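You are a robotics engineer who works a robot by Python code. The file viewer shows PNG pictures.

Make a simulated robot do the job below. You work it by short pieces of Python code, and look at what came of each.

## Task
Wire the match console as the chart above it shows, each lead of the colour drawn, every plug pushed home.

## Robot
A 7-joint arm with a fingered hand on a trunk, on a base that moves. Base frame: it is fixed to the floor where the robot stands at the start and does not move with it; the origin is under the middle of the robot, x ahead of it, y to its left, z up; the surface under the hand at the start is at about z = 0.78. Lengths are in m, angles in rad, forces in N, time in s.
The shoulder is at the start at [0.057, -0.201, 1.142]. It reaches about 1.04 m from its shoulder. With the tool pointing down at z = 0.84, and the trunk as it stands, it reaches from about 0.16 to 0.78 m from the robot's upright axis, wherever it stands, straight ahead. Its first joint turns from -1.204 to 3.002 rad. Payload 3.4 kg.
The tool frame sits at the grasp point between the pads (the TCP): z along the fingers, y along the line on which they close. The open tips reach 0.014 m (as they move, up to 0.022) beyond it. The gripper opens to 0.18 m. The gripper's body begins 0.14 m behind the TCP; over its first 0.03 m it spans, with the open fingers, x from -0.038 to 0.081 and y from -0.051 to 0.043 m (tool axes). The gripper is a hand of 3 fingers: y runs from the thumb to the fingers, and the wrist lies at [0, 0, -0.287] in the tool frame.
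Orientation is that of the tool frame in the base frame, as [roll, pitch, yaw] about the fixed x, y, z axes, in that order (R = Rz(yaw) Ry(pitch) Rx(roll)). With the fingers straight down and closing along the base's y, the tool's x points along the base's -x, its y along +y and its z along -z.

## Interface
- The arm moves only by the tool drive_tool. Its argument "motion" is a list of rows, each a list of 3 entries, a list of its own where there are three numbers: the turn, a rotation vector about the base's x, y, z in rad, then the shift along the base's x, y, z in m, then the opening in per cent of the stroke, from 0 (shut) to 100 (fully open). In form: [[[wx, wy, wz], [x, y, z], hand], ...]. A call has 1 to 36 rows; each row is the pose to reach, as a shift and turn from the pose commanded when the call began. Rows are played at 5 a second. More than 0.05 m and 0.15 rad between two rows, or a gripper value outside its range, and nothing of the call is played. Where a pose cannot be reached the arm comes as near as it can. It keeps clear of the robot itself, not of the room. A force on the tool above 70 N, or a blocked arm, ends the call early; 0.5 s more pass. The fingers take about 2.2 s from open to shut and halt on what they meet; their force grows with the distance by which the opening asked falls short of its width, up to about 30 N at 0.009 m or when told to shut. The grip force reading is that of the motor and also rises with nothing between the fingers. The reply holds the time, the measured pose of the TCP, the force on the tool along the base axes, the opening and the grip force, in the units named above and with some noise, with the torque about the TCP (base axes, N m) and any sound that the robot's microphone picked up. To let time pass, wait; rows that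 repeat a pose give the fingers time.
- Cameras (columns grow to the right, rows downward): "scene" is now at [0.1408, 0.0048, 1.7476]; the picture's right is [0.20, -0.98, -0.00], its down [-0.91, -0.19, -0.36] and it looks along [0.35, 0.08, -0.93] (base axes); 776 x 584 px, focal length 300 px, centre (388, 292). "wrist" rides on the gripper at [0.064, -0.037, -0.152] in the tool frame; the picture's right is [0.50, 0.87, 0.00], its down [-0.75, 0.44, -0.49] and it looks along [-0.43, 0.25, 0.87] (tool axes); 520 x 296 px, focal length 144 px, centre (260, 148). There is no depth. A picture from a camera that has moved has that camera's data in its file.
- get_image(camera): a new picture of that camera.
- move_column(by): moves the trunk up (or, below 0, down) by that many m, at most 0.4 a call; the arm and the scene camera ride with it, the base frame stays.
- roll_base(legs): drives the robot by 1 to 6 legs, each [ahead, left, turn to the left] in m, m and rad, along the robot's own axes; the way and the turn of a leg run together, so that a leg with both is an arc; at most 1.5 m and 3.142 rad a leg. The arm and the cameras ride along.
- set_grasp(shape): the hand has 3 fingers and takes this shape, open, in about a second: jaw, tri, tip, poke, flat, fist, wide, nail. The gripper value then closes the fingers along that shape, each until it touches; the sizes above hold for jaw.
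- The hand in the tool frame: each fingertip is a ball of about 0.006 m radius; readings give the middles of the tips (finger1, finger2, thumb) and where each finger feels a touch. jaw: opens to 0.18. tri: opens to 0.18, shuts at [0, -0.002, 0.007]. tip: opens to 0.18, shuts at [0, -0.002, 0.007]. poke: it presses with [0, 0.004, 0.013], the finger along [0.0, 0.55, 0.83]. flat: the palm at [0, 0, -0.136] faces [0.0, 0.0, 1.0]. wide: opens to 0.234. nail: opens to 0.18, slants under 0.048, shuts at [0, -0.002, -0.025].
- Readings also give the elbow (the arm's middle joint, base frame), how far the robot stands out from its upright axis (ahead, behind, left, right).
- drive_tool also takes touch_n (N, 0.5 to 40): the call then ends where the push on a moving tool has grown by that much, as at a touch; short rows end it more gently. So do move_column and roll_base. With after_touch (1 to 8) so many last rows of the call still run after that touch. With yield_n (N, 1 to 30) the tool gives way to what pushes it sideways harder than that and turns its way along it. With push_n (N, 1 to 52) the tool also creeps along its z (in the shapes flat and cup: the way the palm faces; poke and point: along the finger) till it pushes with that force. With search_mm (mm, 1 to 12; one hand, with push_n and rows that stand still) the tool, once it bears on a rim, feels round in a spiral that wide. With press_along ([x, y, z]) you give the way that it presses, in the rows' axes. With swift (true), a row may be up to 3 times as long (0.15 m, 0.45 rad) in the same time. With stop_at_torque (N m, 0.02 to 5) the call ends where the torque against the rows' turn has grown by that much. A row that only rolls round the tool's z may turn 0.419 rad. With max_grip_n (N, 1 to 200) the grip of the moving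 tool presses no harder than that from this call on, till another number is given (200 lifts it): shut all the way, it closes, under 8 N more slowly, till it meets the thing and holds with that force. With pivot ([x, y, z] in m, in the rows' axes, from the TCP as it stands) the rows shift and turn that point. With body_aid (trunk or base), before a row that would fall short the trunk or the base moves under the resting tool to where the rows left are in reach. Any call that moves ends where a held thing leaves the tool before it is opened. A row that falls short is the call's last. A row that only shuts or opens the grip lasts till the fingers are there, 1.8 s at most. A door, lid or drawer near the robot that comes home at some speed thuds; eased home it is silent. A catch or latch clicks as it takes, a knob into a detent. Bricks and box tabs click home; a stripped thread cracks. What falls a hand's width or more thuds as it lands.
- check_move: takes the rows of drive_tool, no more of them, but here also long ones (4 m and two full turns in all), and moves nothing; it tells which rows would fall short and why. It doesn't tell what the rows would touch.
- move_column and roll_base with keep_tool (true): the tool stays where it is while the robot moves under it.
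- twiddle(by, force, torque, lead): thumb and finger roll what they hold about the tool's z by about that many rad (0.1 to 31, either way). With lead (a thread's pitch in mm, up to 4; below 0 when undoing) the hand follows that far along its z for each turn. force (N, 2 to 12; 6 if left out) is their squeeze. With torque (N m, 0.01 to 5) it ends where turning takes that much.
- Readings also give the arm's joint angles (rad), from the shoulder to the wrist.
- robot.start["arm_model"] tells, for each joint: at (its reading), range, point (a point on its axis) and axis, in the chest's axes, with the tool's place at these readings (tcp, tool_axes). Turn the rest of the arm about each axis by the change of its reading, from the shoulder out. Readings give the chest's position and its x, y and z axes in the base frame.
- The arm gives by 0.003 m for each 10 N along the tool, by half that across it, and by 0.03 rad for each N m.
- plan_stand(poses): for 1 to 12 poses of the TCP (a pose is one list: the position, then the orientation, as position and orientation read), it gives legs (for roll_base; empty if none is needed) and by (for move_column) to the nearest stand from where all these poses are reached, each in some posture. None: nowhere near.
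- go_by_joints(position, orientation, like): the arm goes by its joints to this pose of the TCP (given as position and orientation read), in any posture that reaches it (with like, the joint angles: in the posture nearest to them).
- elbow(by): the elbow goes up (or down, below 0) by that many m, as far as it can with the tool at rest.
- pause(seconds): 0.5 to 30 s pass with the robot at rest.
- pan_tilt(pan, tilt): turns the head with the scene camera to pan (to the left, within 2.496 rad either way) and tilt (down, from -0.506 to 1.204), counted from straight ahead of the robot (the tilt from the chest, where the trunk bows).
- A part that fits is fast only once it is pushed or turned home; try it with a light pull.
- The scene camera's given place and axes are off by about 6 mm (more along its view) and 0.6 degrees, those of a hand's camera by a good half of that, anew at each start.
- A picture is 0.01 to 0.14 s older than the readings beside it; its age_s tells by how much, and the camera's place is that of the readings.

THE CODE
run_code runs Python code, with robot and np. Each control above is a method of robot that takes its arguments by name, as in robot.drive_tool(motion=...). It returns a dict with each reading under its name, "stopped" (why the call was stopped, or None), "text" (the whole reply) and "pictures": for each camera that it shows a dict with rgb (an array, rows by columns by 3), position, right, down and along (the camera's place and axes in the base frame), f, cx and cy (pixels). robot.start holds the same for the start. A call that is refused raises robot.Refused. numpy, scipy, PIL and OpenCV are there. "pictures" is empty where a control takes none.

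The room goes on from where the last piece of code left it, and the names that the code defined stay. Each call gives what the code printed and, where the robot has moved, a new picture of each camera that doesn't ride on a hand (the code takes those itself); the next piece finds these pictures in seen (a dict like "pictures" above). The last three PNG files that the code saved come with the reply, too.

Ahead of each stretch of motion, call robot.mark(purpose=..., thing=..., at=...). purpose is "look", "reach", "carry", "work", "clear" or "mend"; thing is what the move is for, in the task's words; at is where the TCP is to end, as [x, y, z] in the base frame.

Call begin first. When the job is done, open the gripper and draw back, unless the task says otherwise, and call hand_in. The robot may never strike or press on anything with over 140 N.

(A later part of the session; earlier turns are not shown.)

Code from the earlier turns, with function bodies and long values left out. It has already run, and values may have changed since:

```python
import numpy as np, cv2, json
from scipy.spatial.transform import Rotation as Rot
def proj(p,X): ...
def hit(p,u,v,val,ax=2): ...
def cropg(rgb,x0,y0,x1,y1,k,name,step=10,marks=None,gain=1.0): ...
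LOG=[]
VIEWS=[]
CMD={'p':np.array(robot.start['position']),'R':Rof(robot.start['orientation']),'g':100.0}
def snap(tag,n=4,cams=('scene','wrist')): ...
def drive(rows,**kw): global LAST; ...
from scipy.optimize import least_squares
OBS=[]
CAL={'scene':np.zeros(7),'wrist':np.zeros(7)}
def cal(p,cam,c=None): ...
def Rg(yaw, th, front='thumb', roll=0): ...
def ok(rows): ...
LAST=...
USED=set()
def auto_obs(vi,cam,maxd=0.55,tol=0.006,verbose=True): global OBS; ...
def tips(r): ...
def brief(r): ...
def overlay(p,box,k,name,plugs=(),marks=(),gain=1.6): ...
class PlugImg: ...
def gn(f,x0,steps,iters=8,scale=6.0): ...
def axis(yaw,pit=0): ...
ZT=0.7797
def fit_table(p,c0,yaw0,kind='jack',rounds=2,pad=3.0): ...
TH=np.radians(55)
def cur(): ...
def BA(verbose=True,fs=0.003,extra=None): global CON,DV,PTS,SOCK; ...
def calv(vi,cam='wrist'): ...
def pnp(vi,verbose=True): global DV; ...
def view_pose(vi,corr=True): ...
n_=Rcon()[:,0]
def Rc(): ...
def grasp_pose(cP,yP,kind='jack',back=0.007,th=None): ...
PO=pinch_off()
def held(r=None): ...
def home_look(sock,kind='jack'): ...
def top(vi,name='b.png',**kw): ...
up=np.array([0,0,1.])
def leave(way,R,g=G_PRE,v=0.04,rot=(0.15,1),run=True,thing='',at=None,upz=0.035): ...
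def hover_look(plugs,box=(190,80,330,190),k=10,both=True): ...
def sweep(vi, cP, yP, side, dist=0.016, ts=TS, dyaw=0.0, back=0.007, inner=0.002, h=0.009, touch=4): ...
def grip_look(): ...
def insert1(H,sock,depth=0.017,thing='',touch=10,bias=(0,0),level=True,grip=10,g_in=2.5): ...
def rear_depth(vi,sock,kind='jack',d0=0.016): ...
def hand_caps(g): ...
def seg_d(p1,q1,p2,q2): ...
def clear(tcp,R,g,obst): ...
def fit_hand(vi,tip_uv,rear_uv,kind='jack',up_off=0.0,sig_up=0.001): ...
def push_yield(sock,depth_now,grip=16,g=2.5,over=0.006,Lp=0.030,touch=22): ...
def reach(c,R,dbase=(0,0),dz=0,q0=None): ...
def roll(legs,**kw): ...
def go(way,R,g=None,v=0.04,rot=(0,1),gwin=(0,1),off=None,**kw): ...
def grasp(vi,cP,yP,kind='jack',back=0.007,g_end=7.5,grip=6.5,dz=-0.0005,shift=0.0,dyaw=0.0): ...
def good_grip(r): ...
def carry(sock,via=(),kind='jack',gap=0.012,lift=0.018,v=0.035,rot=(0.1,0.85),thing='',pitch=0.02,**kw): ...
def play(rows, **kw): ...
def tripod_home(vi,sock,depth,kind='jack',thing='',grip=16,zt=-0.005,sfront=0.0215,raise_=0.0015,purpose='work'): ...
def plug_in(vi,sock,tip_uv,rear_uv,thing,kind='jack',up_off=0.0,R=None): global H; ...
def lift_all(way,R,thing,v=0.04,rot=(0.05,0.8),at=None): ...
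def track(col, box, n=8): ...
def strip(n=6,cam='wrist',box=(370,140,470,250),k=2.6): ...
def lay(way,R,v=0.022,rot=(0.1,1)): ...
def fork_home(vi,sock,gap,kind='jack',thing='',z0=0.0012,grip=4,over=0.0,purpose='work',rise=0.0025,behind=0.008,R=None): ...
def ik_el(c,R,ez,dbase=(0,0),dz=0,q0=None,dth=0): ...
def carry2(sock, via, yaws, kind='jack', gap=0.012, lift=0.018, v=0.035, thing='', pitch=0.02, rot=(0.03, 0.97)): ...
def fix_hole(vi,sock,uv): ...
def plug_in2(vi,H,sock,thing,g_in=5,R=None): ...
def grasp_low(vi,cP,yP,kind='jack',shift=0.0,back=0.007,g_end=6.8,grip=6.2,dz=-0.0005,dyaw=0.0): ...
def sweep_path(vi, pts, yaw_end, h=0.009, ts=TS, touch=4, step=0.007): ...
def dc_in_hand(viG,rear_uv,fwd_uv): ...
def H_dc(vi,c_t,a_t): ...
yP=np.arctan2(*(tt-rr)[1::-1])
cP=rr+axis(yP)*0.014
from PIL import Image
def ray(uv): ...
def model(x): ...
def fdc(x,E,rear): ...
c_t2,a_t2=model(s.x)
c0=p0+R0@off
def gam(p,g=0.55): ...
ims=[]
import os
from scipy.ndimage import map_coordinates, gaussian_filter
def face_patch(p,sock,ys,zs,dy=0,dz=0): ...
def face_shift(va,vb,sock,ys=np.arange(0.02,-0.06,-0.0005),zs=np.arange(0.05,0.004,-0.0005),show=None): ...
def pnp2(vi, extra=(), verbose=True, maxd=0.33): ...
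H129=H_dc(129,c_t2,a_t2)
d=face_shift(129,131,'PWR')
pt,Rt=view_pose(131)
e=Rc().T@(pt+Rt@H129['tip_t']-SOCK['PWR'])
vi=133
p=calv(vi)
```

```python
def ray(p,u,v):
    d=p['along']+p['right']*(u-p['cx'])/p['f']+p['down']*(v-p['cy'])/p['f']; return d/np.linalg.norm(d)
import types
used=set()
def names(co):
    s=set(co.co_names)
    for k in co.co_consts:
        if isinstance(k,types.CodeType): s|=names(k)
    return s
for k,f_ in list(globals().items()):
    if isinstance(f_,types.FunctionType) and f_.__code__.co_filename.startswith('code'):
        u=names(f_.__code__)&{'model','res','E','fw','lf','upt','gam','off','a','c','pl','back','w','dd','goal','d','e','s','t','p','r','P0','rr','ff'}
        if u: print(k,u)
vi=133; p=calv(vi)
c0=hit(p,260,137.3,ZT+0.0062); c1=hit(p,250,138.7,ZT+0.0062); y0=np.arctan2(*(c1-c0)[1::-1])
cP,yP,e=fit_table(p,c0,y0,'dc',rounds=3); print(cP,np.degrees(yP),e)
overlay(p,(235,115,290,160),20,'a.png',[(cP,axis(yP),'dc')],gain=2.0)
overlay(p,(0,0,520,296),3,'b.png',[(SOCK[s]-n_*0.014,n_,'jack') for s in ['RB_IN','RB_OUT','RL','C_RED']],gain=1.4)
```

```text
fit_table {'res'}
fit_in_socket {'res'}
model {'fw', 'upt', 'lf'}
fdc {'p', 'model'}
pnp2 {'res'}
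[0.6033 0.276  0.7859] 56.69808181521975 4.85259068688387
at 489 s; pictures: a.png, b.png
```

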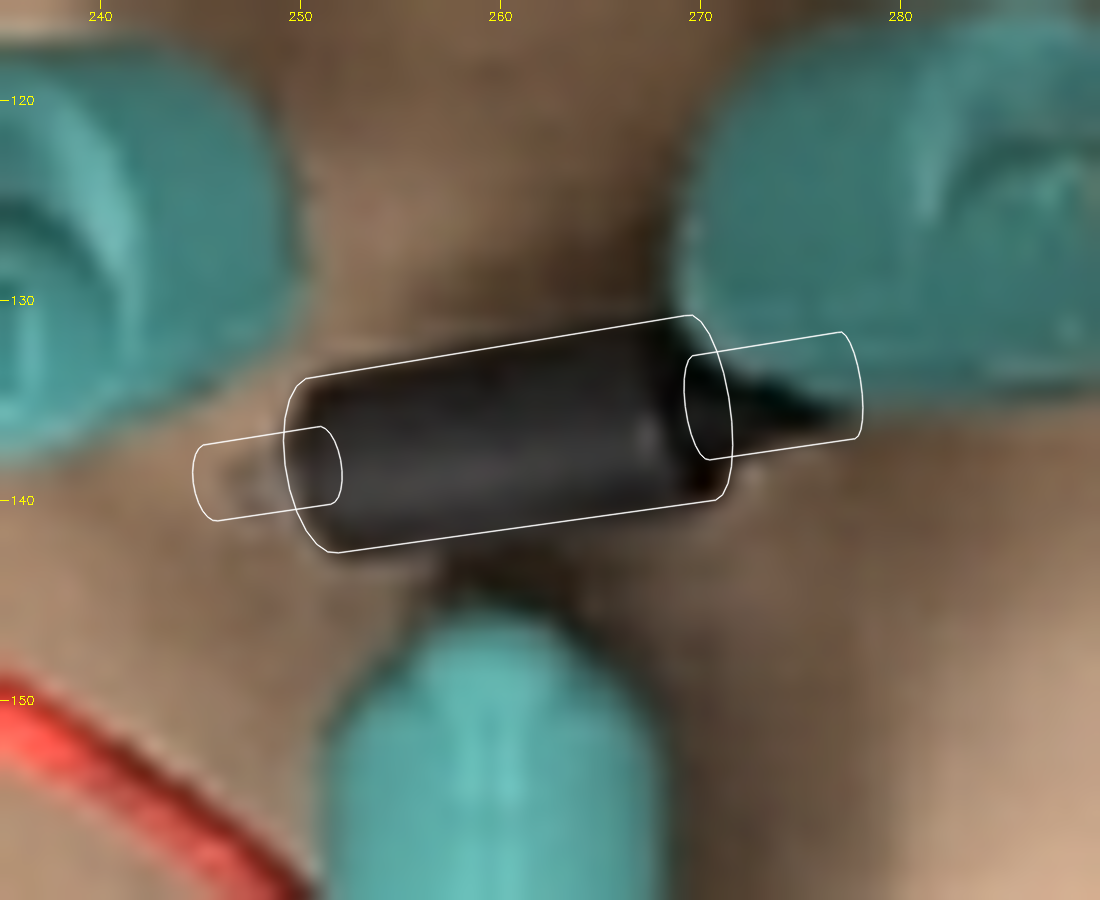

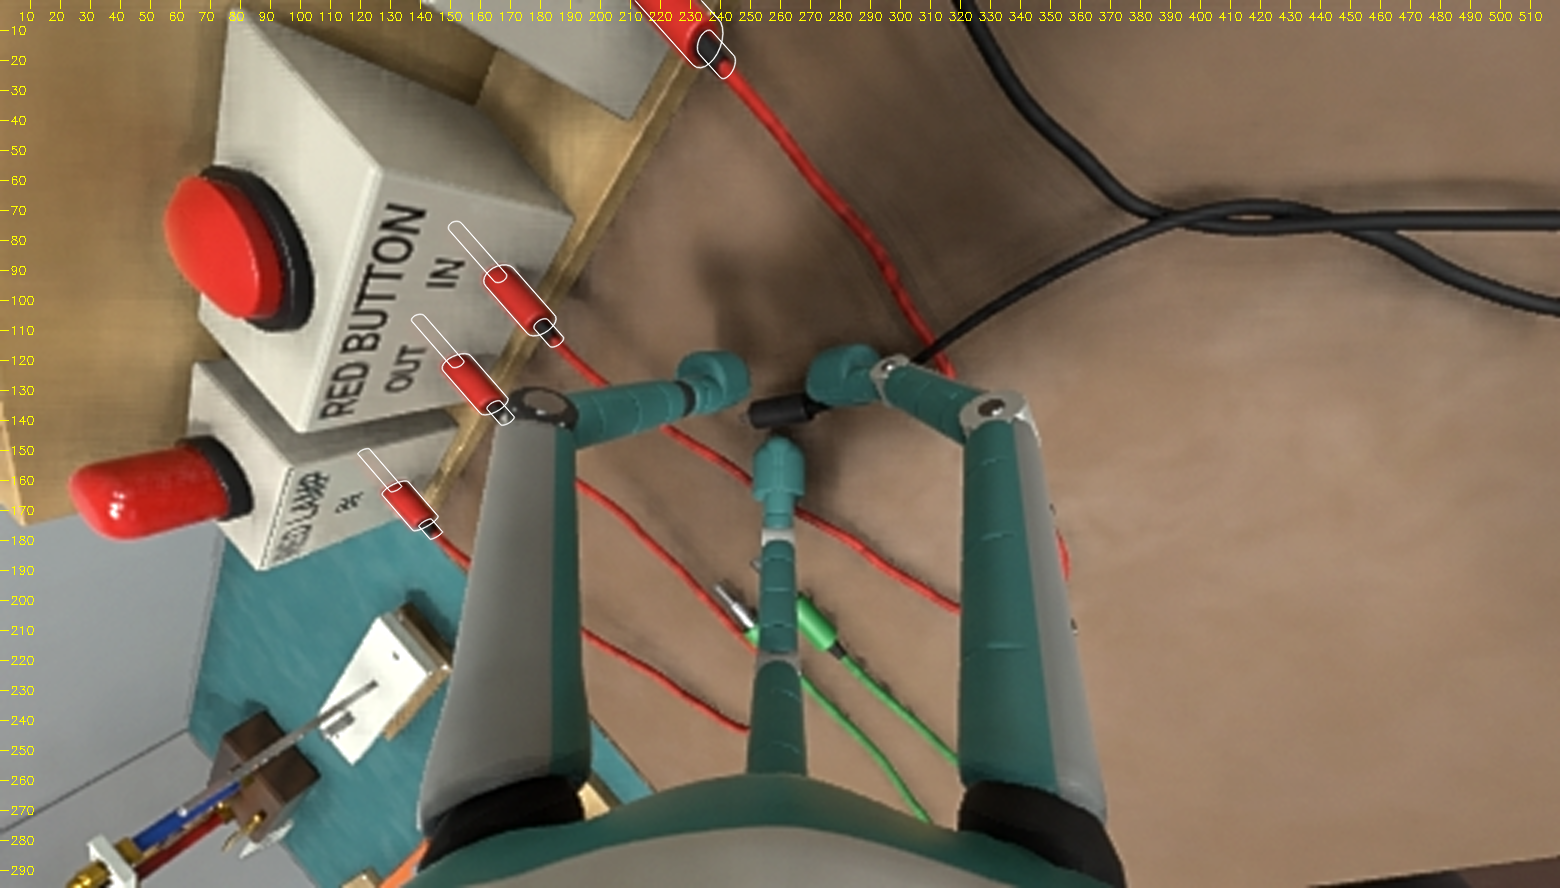

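```python
cg,Rt=grasp_pose(cP,yP,'dc',0.007); Rt=Rg(yP+0.02,TH)
pt,Rv=view_pose(vi); p0,R0=cur(); corr=(p0+R0@PO)-(pt+Rv@PO); print(corr, p0+R0@PO-[0,0,ZT])
c0=p0+R0@PO; tgt=cg+corr+up*0.009
robot.mark(purpose='mend',thing='black lead, second plug',at=list(map(float,cg-Rt@PO)))
r=go([0.5*(c0+tgt)*[1,1,0]+[0,0,c0[2]+0.005],tgt],Rt,v=0.02,rot=(0,0.9)); print(np.round((tips(r)[:,2]-ZT)*1000,1))
v=snap('hov',4,cams=('wrist',)); vi=len(VIEWS)-1; pnp2(vi); p=calv(vi)
cP1,yP1,e=fit_table(p,cP,yP,'dc',rounds=3); print(cP1,np.degrees(yP1),e)
overlay(p,(230,105,290,165),17,'a.png',[(cP1,axis(yP1),'dc')],gain=2.0)
```

```text
[-0.001  -0.0009  0.0011] [0.5952 0.2681 0.019 ]
t 492.4 pos [0.5978, 0.2671, 0.8063] F [0.1, 0.0, -0.4] T [0.04, 0.02, -0.01] w 0.0276 ff 0.1
  tips(tool) [[0.0177, 0.0104, 0.008], [-0.0186, 0.0099, 0.0073], [-0.0003, -0.0196, 0.0072]] q [1.414, 0.852, -1.754, 1.6, -1.15, 0.305, -0.73]
[13.4 14.4 38.5]
pnp2 [ 1.09 -0.73 -0.44  1.    0.91  0.75] [('RB_IN*', [1.1, -1.1], [0.1, -0.1]), ('RB_OUT*', [0.7, -0.8], [-0.1, 0.0])]
[0.6032 0.2762 0.7859] 57.76918814677915 6.256673792208588
at 492 s; pictures: scene, a.png
```

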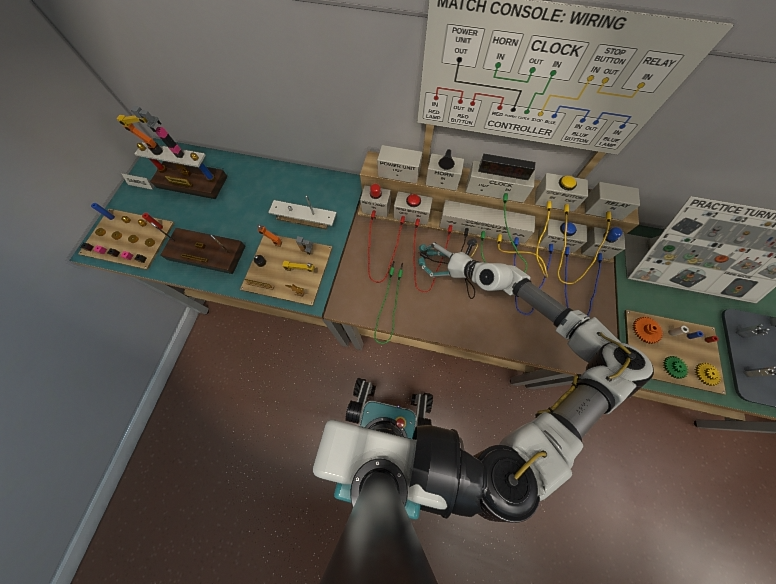

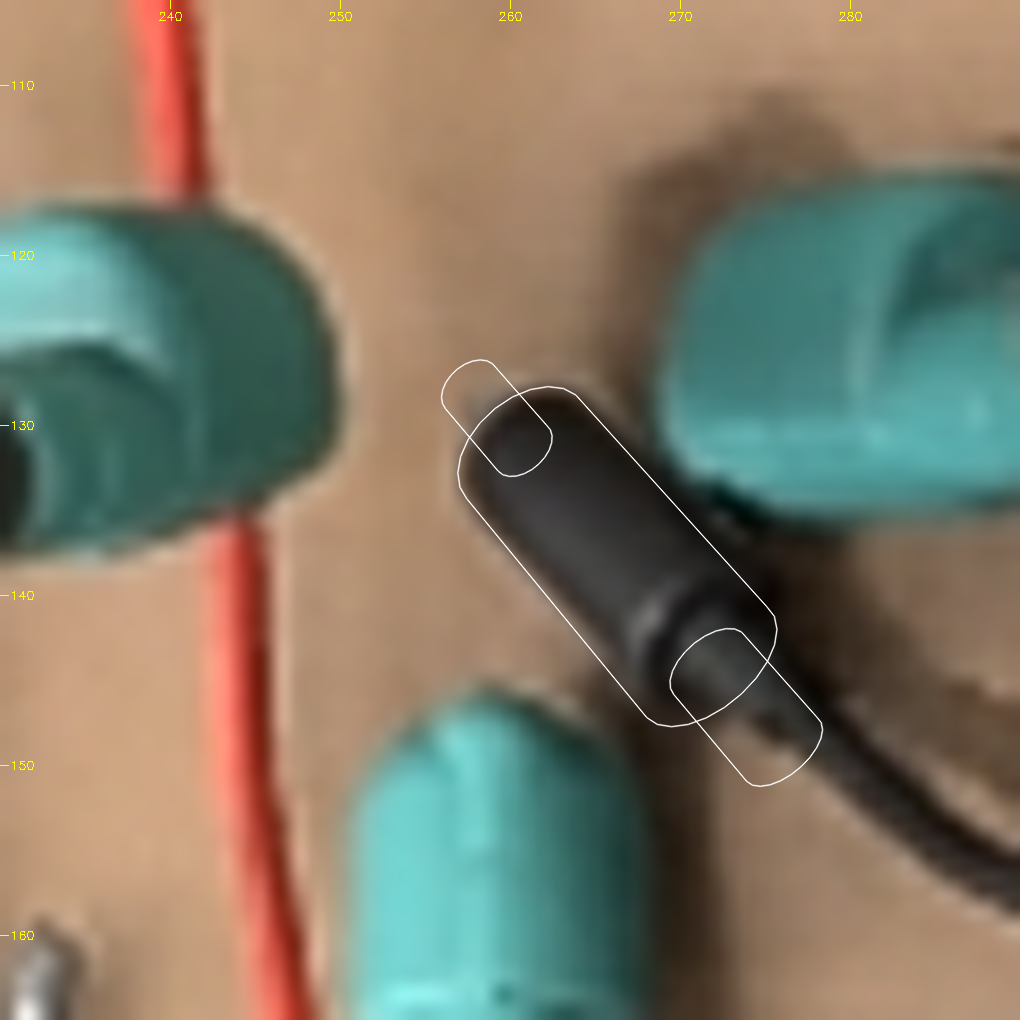

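```python
cP,yP=cP1,yP1
r=grasp_low(vi,cP,yP,kind='dc',g_end=5.8,grip=6.2,dz=-0.0011,dyaw=0.01,back=0.0065)
print(good_grip(r))
v=snap('kgrip',5,cams=('wrist',)); viG=len(VIEWS)-1; pnp2(viG); p=calv(viG)
ims=[]
for i in (118,viG):
    cropg(gam(calv(i)),242,114,278,150,20,'a.png',gain=1.0,step=5); ims.append(np.array(Image.open('a.png')).copy())
Image.fromarray(np.hstack(ims)).save('a.png')
c_t,a_t=dc_in_hand(viG,rear_uv=(265.6,142.4),fwd_uv=(255.7,130.4))
pt,Rt=view_pose(viG); print('table pose in hand',Rt.T@(cP-pt),Rt.T@axis(yP))
```

```text
t 494.6 pos [0.5963, 0.2694, 0.7966] F [0.1, -0.4, 0.0] T [-0.02, 0.03, 0.01] w 0.0176 ff 6.6
  tips(tool) [[0.0105, 0.003, 0.0059], [-0.0124, 0.005, 0.0053], [-0.0006, -0.0096, 0.0053]] q [1.377, 0.846, -1.735, 1.592, -1.138, 0.298, -0.771]
  > mean force: [-0.16, 0.12, 0.26]
  > touch: [[0.0058, 0.0038, 0.0057], [-0.0086, 0.0035, 0.0058], [0.0003, -0.0057, 0.0073]]
 tips z [11.1  9.7 21.8]
  span 0.0229 contact below tip centre -0.0002
True
pnp2 [ 0.48 -0.43 -0.12  0.59  0.59  0.51] [('RB_IN*', [0.5, -0.5], [-0.0, -0.0]), ('RB_OUT*', [0.5, -0.5], [0.1, -0.0])]
plug yaw - hand yaw 0.3 centre - pinch (along,left,up) mm [ 9.3  1.1 -4.1]
table pose in hand [0.0015 0.0044 0.0122] [ 0.0075 -0.5705  0.8213]
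at 495 s; pictures: scene, a.png
```

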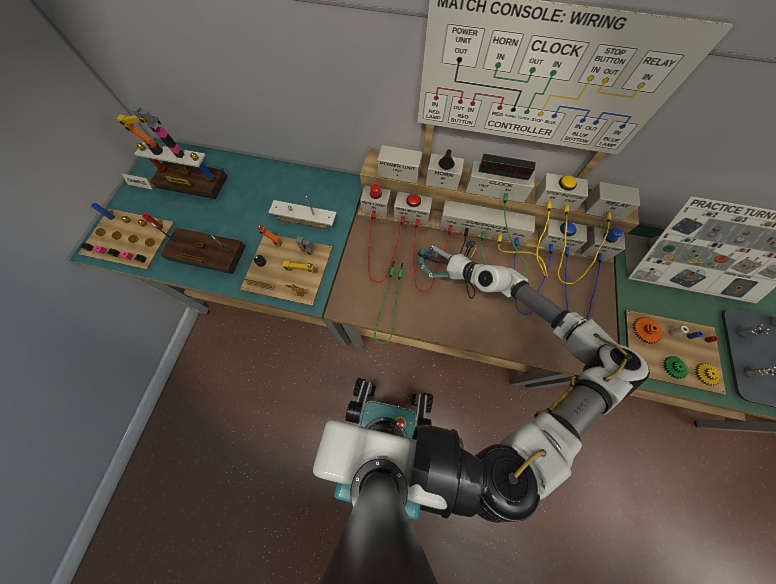

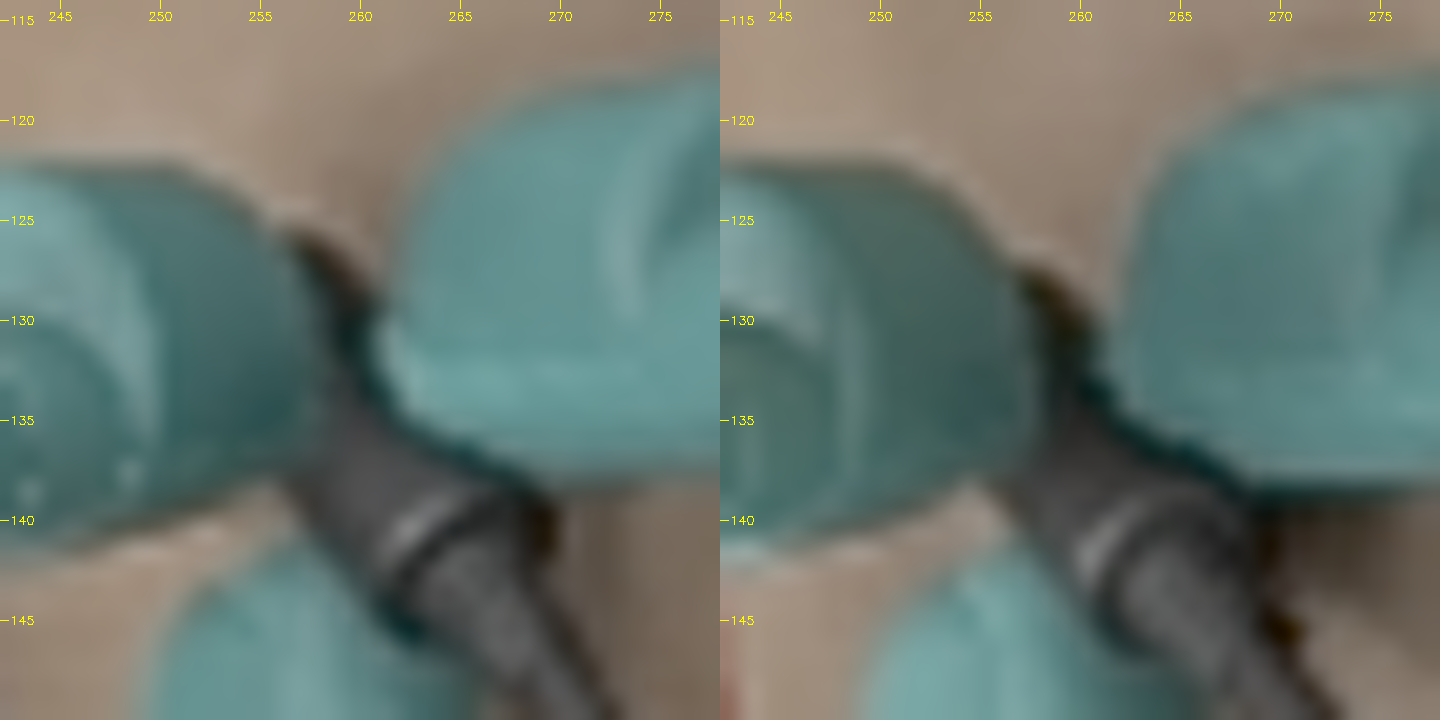

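```python
r=carry('PWR',via=[[0.615,0.295,0.865],[0.665,0.375,0.94],[0.71,0.408,0.955]],kind='dc',gap=0.015,thing='black lead to POWER UNIT OUT',rot=(0.08,0.8),v=0.03)
if r is not None:
    print(r.get('touch'),held(r))
    v=snap('stand',8,cams=('wrist',)); vi=len(VIEWS)-1; vS=vi; pnp2(vi); p=calv(vi)
    ims=[]
    for i,s in ((119,'C_PWR'),(vi,'PWR')):
        cropg(gam(calv(i)),242,114,278,150,20,'a.png',gain=1.0,step=5,marks=[proj(calv(i),SOCK[s])]); ims.append(np.array(Image.open('a.png')).copy())
    Image.fromarray(np.hstack(ims)).save('a.png')
    Image.fromarray(np.clip(p['rgb']*1.3,0,255).astype(np.uint8)).resize((1560,888),Image.LANCZOS).save('b.png')
```

```text
rows 16
t 498.6 pos [0.7612, 0.4155, 0.9514] F [0.4, -0.2, -0.6] T [-0.03, -0.03, 0.0] w 0.0146 ff 6.2
  tips(tool) [[0.0105, 0.003, 0.0059], [-0.0124, 0.0051, 0.0071], [-0.0004, -0.0082, 0.0042]] q [1.723, 0.035, -1.602, 1.164, -2.459, 1.204, 1.321]
  > touch: [[0.0058, 0.0042, 0.0058], [-0.0076, 0.004, 0.0073], [0.0011, -0.004, 0.008]]
[[0.0058, 0.0042, 0.0058], [-0.0076, 0.004, 0.0073], [0.0011, -0.004, 0.008]] True
pnp2 [ 0.97 -0.63  0.09  0.3   0.7  -0.37] [('RB_IN*', [0.7, -0.4], [-0.2, 0.1]), ('RL*', [0.6, -0.2], [0.0, 0.2]), ('RB_OUT*', [1.0, -1.0], [0.2, -0.5]), ('C_RED*', [1.2, -0.8], [0.0, 0.1])]
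at 500 s; pictures: scene, a.png, b.png
```

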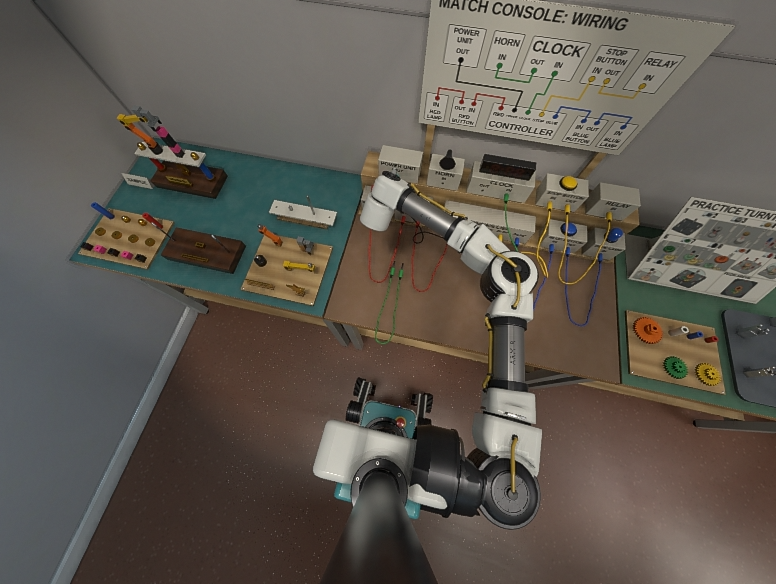

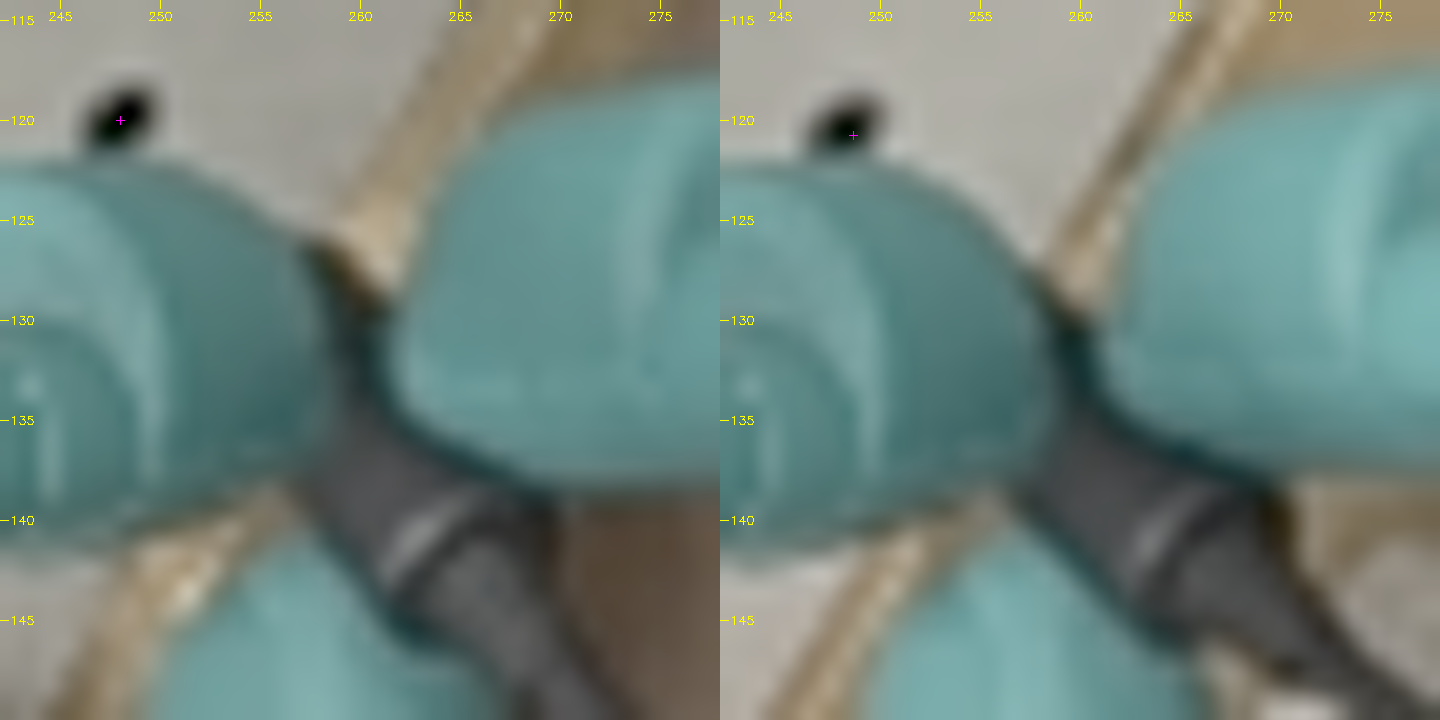

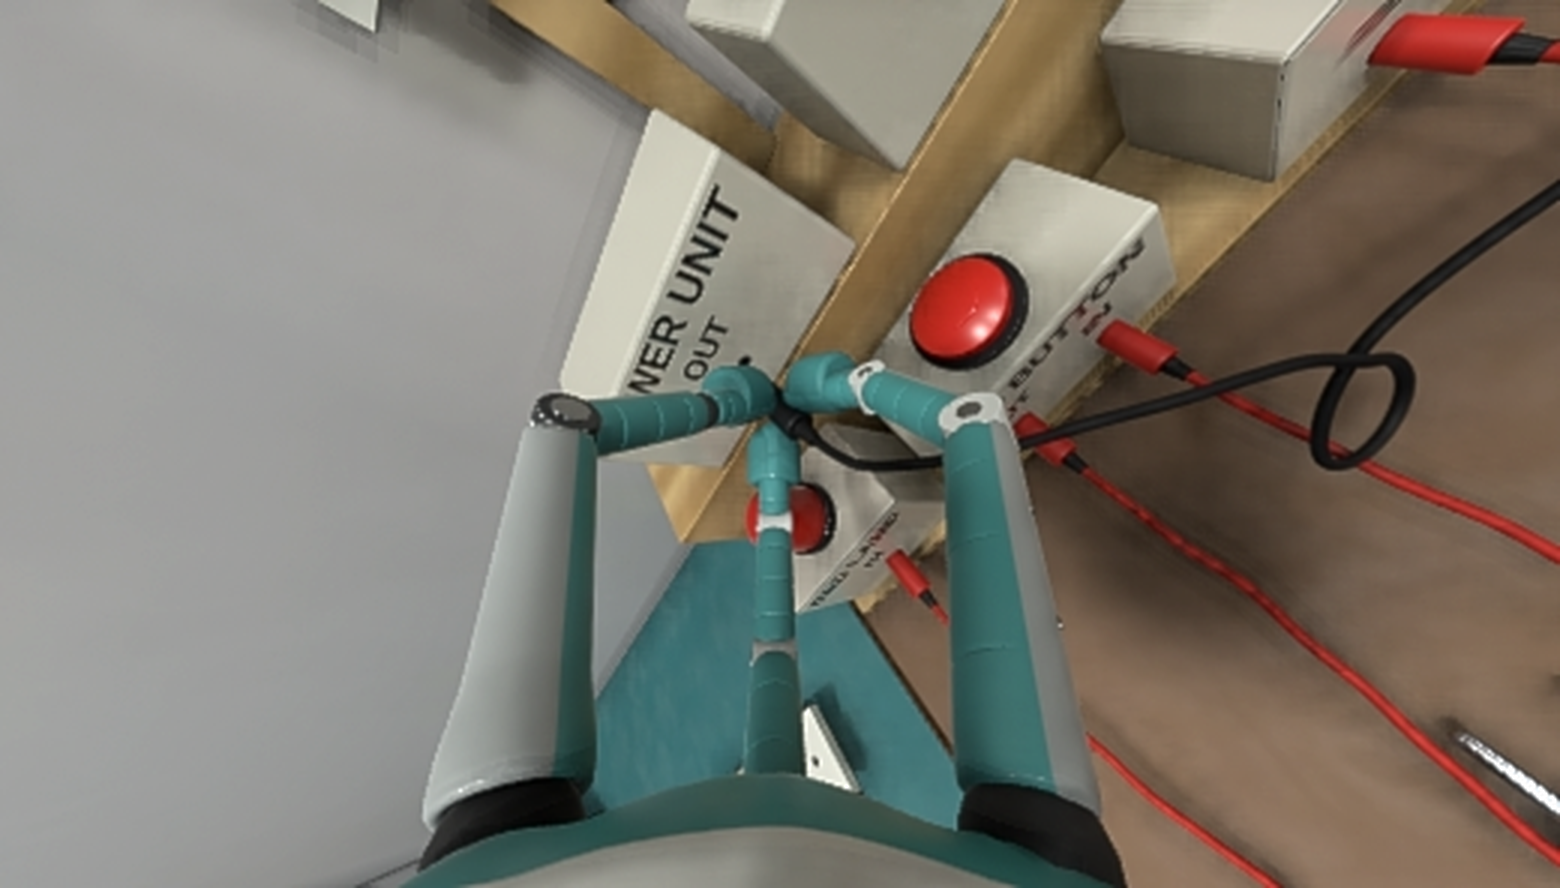

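```python
def fit_dc(vi,Eg,rear,sp=0.03):
    q=calv(vi); pt,Rt=view_pose(vi); P0=np.array(VIEWS[vi]['r']['touch'][:2]).mean(0)
    u_=-np.array([0,np.sin(TH),np.cos(TH)]); f_=np.array([0,-np.cos(TH),np.sin(TH)]); l_=np.cross(u_,f_)
    def mod(x):
        a=f_*np.cos(x[3])*np.cos(x[4])+l_*np.sin(x[3])*np.cos(x[4])+u_*np.sin(x[4]); return P0+l_*x[1]+u_*x[2]+a*x[0],a
    def f(x):
        c,a=mod(x); C=pt+Rt@c; A=Rt@a; out=[]
        for uv in Eg:
            n=np.cross(ray(q,*uv),A); n/=np.linalg.norm(n); out.append((abs((C-q['position'])@n)-0.0061)/0.0003)
        out+=list((proj(q,C-A*0.014)-rear)/0.4); out+=[x[1]/0.0007,(x[2]+0.0005)/0.0007,x[4]/sp]; return np.array(out)
    s=least_squares(f,[0.007,0,0,0,0],x_scale=[.001,.001,.001,.02,.02]); c,a=mod(s.x); tip=c+a*0.023
    print(vi,'along,left,up',np.round(s.x[:3]*1000,1),'yaw,pitch',np.round(np.degrees(s.x[3:]),1),'res',np.round(s.fun,1),'tip(f,l,u)',np.round(np.array([f_,l_,u_])@tip*1000,1))
    return c,a
for i,Eg,rear in [(119,[(258.5,126.4),(260.9,128.9),(256.5,138.75),(260.5,144.0)],(265.95,142.9)),(120,[(258.0,126.5),(261.1,129.7),(257.3,139.0),(262.1,145.1)],(266.8,142.9))]:
    c_,a_=fit_dc(i,Eg,rear); Hh=H_dc(i,c_,a_); print('   tip-socket',np.round(Rc().T@(Hh['tip']-SOCK['C_PWR'])*1000,1),np.round(Rc().T@Hh['a'],3))
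d=face_shift(119,120,'C_PWR',ys=np.arange(0.04,-0.06,-0.0005),zs=np.arange(0.045,0.004,-0.0005)); print('shift 119->120',d*1000)
pnp2(vS,extra=[(SOCK['PWR'],(248.3,120.35),0.12)])
c_t2,a_t2=fit_dc(vS,[(258.0,127.85),(260.25,129.75),(257.0,139.0),(262.5,144.75)],(267.4,142.85))
H=H_dc(vS,c_t2,a_t2); print('tip - socket',np.round(Rc().T@(H['tip']-SOCK['PWR'])*1000,1),'axis',np.round(Rc().T@H['a'],3))
p=calv(vS); q=dict(p); q['rgb']=gam(p); overlay(q,(242,114,282,154),26,'a.png',[(H['c'],H['a'],'dc')],gain=1.0)
```

```text
119 along,left,up [ 6.3 -0.8 -0.9] yaw,pitch [-1.3  0. ] res [-0.4  0.7  0.1 -0.1 -0.2  0.2 -1.1 -0.6  0. ] tip(f,l,u) [31.8  0.2 -8.1]
   tip-socket [-12.    1.1  -1.6] [ 1.    -0.018  0.025]
120 along,left,up [ 5.7 -0.5 -0.8] yaw,pitch [ 2.1 -0.1] res [-0.3 -0.1 -1.1  0.3 -0.   0.  -0.7 -0.5 -0.1] tip(f,l,u) [31.4  1.8 -9.3]
   tip-socket [3.8 0.4 1.3] [ 0.999  0.041 -0.007]
shift 119->120 [-0.1771  0.3704]
pnp2 [ 1.21 -0.08  0.61  1.08  1.91 -2.25] [('RB_IN*', [0.7, -0.4], [-0.3, 0.0]), ('RL*', [0.6, -0.2], [-0.3, 0.1]), ('RB_OUT*', [1.0, -1.0], [0.1, -0.6]), ('C_RED*', [1.2, -0.8], [0.1, -0.1]), ('x', [1.1, -0.1], [0.1, 0.0])]
136 along,left,up [ 3.7 -0.8 -1. ] yaw,pitch [ 6.6 -0.1] res [-0.4 -0.2 -1.3 -0.1  0.3 -0.3 -1.1 -0.7 -0.1] tip(f,l,u) [29.5  3.2 -8.2]
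tip - socket [-16.1   2.9   0.8] axis [0.993 0.12  0.017]
at 500 s; pictures: a.png
```

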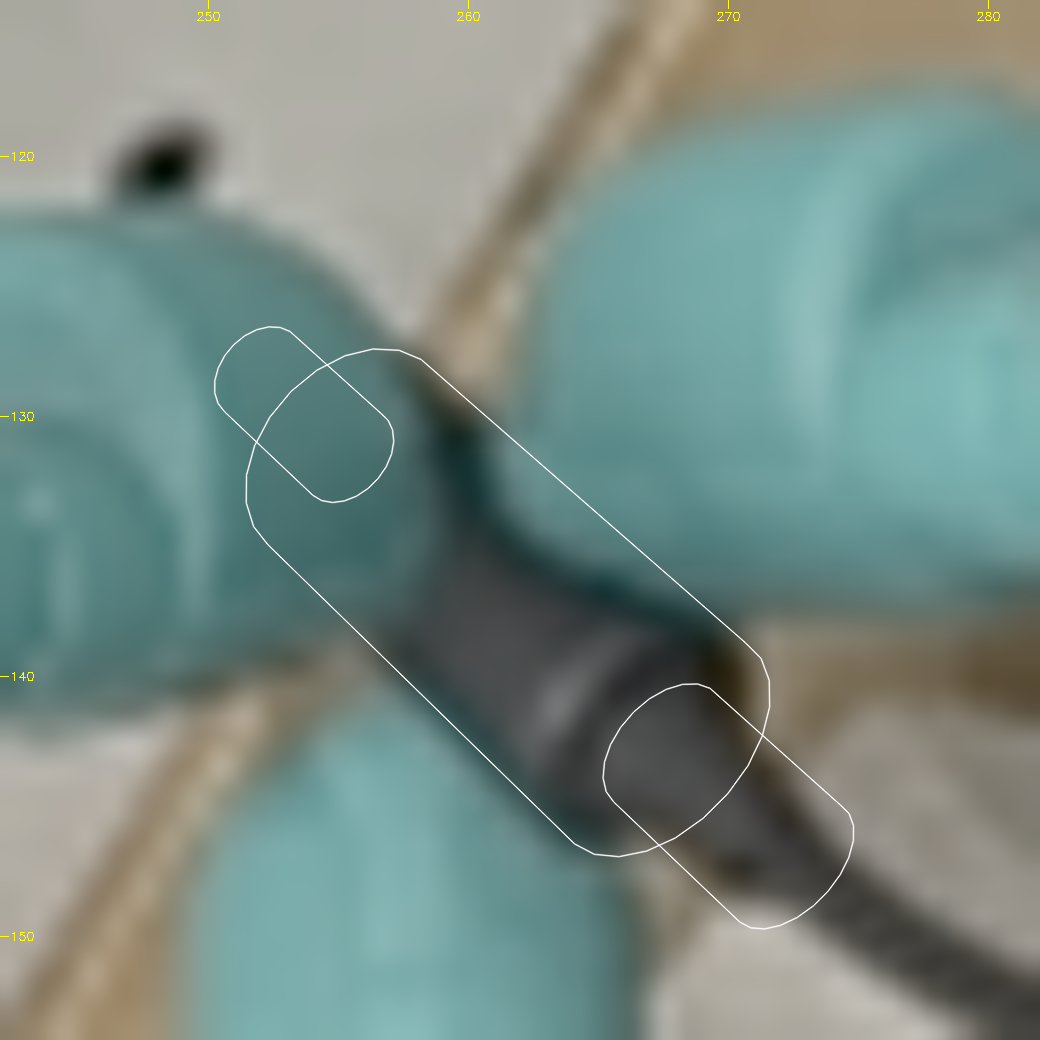

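```python
def dc_rows(H,e,x1,bias,level=True,step=0.004,g=None):
    g=CMD['g'] if g is None else g
    cr=np.cross(H['a'],n_); w=cr/max(np.linalg.norm(cr),1e-9)*np.arcsin(np.linalg.norm(cr))*(1 if level else 0); arm=H['Rt']@H['tip_t']
    def row(x,s): return [w*s,Rc()@np.array([x-e[0],(bias[0]-e[1])*s,(bias[1]-e[2])*s])+arm-Rot.from_rotvec(w*s).as_matrix()@arm,g]
    n=max(2,int(np.ceil((x1-e[0])/step))); return [row(e[0]+(x1-e[0])*i/n,min(1,i/max(1,n-1))) for i in range(1,n+1)],row
BI=(0.0003,0.0007)
e=Rc().T@(H['tip']-SOCK['PWR']); rows,_=dc_rows(H,e,-0.0045,BI,step=0.003)
if ok(rows):
    robot.mark(purpose='work',thing='black lead to POWER UNIT OUT',at=list(map(float,cur()[0]+rows[-1][1]+n_*0.0135)))
    r=drive(rows); brief(r)
    v=snap('near',8,cams=('wrist',)); vi=len(VIEWS)-1; pnp2(vi); d=face_shift(vS,vi,'PWR',show='b.png'); Hn=H_dc(vi,c_t2,a_t2)
    print('shift',np.round(d*1000,2),'tip rel hole',np.round((Rc().T@(Hn['tip']-SOCK['PWR'])-[0,d[0],d[1]])*1000,2),'axis',np.round(Rc().T@Hn['a'],3))
    ims=[]
    for i in (vS,vi):
        cropg(gam(calv(i)),242,114,278,150,20,'a.png',gain=1.0,step=5); ims.append(np.array(Image.open('a.png')).copy())
    Image.fromarray(np.hstack(ims)).save('a.png')
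```

```text
t 504.2 pos [0.7718, 0.4167, 0.9503] F [-0.4, 0.4, 0.2] T [0.01, 0.01, -0.01] w 0.0102 ff 6.2
  tips(tool) [[0.0047, 0.0015, 0.005], [-0.0055, 0.0018, 0.0042], [-0.0004, -0.0082, 0.0042]] q [1.717, -0.061, -1.587, 1.007, -2.459, 1.264, 1.34]
  > stopped in row 4: the held thing left the tool; the commanded pose is now the measured one
pnp2 [ 0.44  0.29 -0.04 -0.45  0.51  0.13] [('RB_IN*', [0.4, 0.3], [-0.1, 0.0]), ('RB_OUT*', [0.5, 0.2], [0.1, -0.0])]
shift [0.03 0.15] tip rel hole [-4.6   0.49  0.33] axis [ 1.     0.001 -0.001]
at 504 s; pictures: scene, b.png, a.png
```

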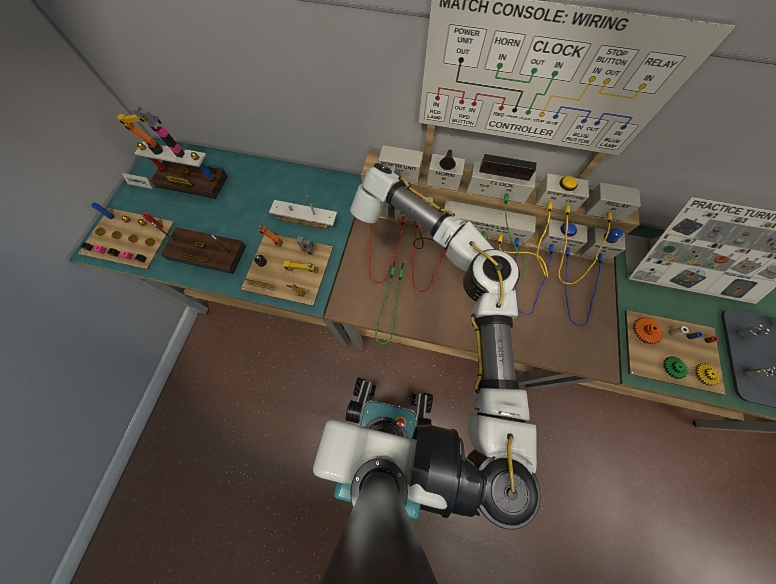

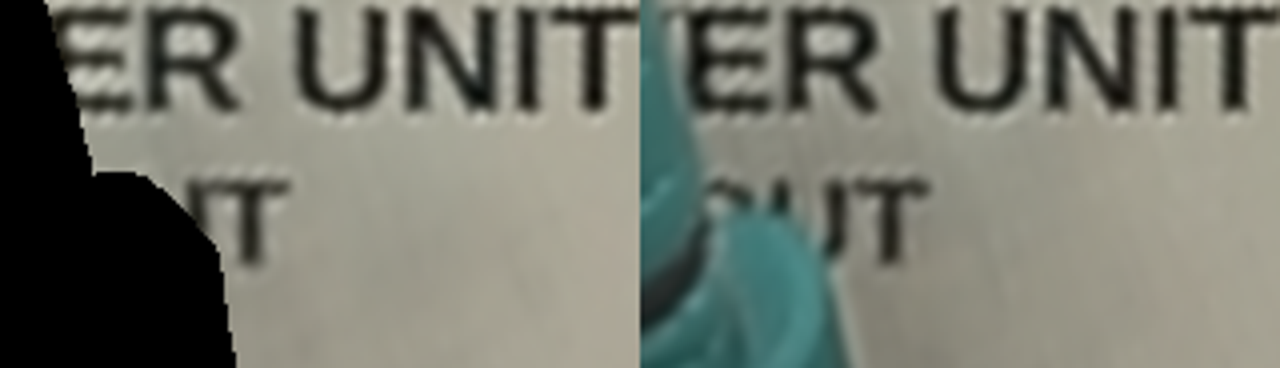

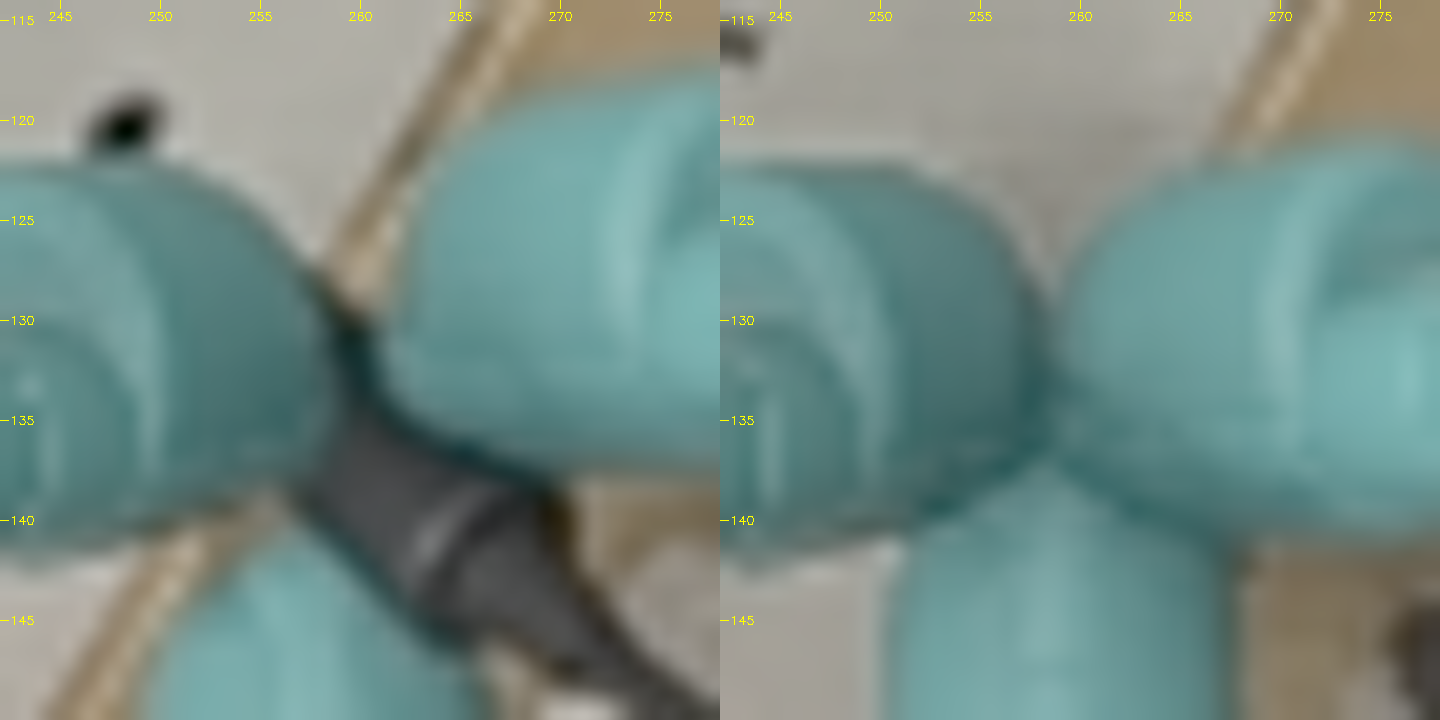

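```python
print(LAST['text'])
v=snap('lost',3,cams=('wrist','scene')); vi=len(VIEWS)-1; pnp2(vi); p=calv(vi)
Image.fromarray(np.clip(p['rgb']*1.3,0,255).astype(np.uint8)).resize((1560,888),Image.LANCZOS).save('a.png'); top(vi,x0=0.96,h=0.76)
```

```text
t: 504.2
position: [0.7718, 0.4167, 0.9503]
orientation: [-2.184, 0.0, -1.708]
force: [-0.4, 0.4, 0.2]
ft_torque: [0.01, 0.01, -0.01]
gripper_width: 0.0102
finger_force: 6.2
shape: tip
fingertips: [[0.0047, 0.0015, 0.005], [-0.0055, 0.0018, 0.0042], [-0.0004, -0.0082, 0.0042]]
joint angles: [1.717, -0.061, -1.587, 1.007, -2.459, 1.264, 1.34]
elbow: [0.3658, 0.1373, 1.1678]
joints allow a turn about the tool's z of: [1.92, -4.538]
trunk travel left (down, up): [-0.263, 0.28]
robot x, y, heading: [-0.0664, 0.2871, -0.012]
stands out: [0.855, 0.281, 0.267, 0.27]
chest position: [-0.0297, 0.2868, 1.1563]
chest axes: [[0.9934, -0.0141, -0.1135], [0.0143, 0.9999, 0.0011], [0.1134, -0.0028, 0.9935]]
head pan, tilt: [0.204, 1.197]
stopped in row 4: the held thing left the tool; the commanded pose is now the measured one
pnp2 [ 0.43  0.28 -0.01 -0.43  0.48  0.14] [('RB_IN*', [0.4, 0.3], [-0.1, 0.1]), ('RB_OUT*', [0.5, 0.2], [0.1, -0.0])]
at 504 s; pictures: a.png, b.png
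```

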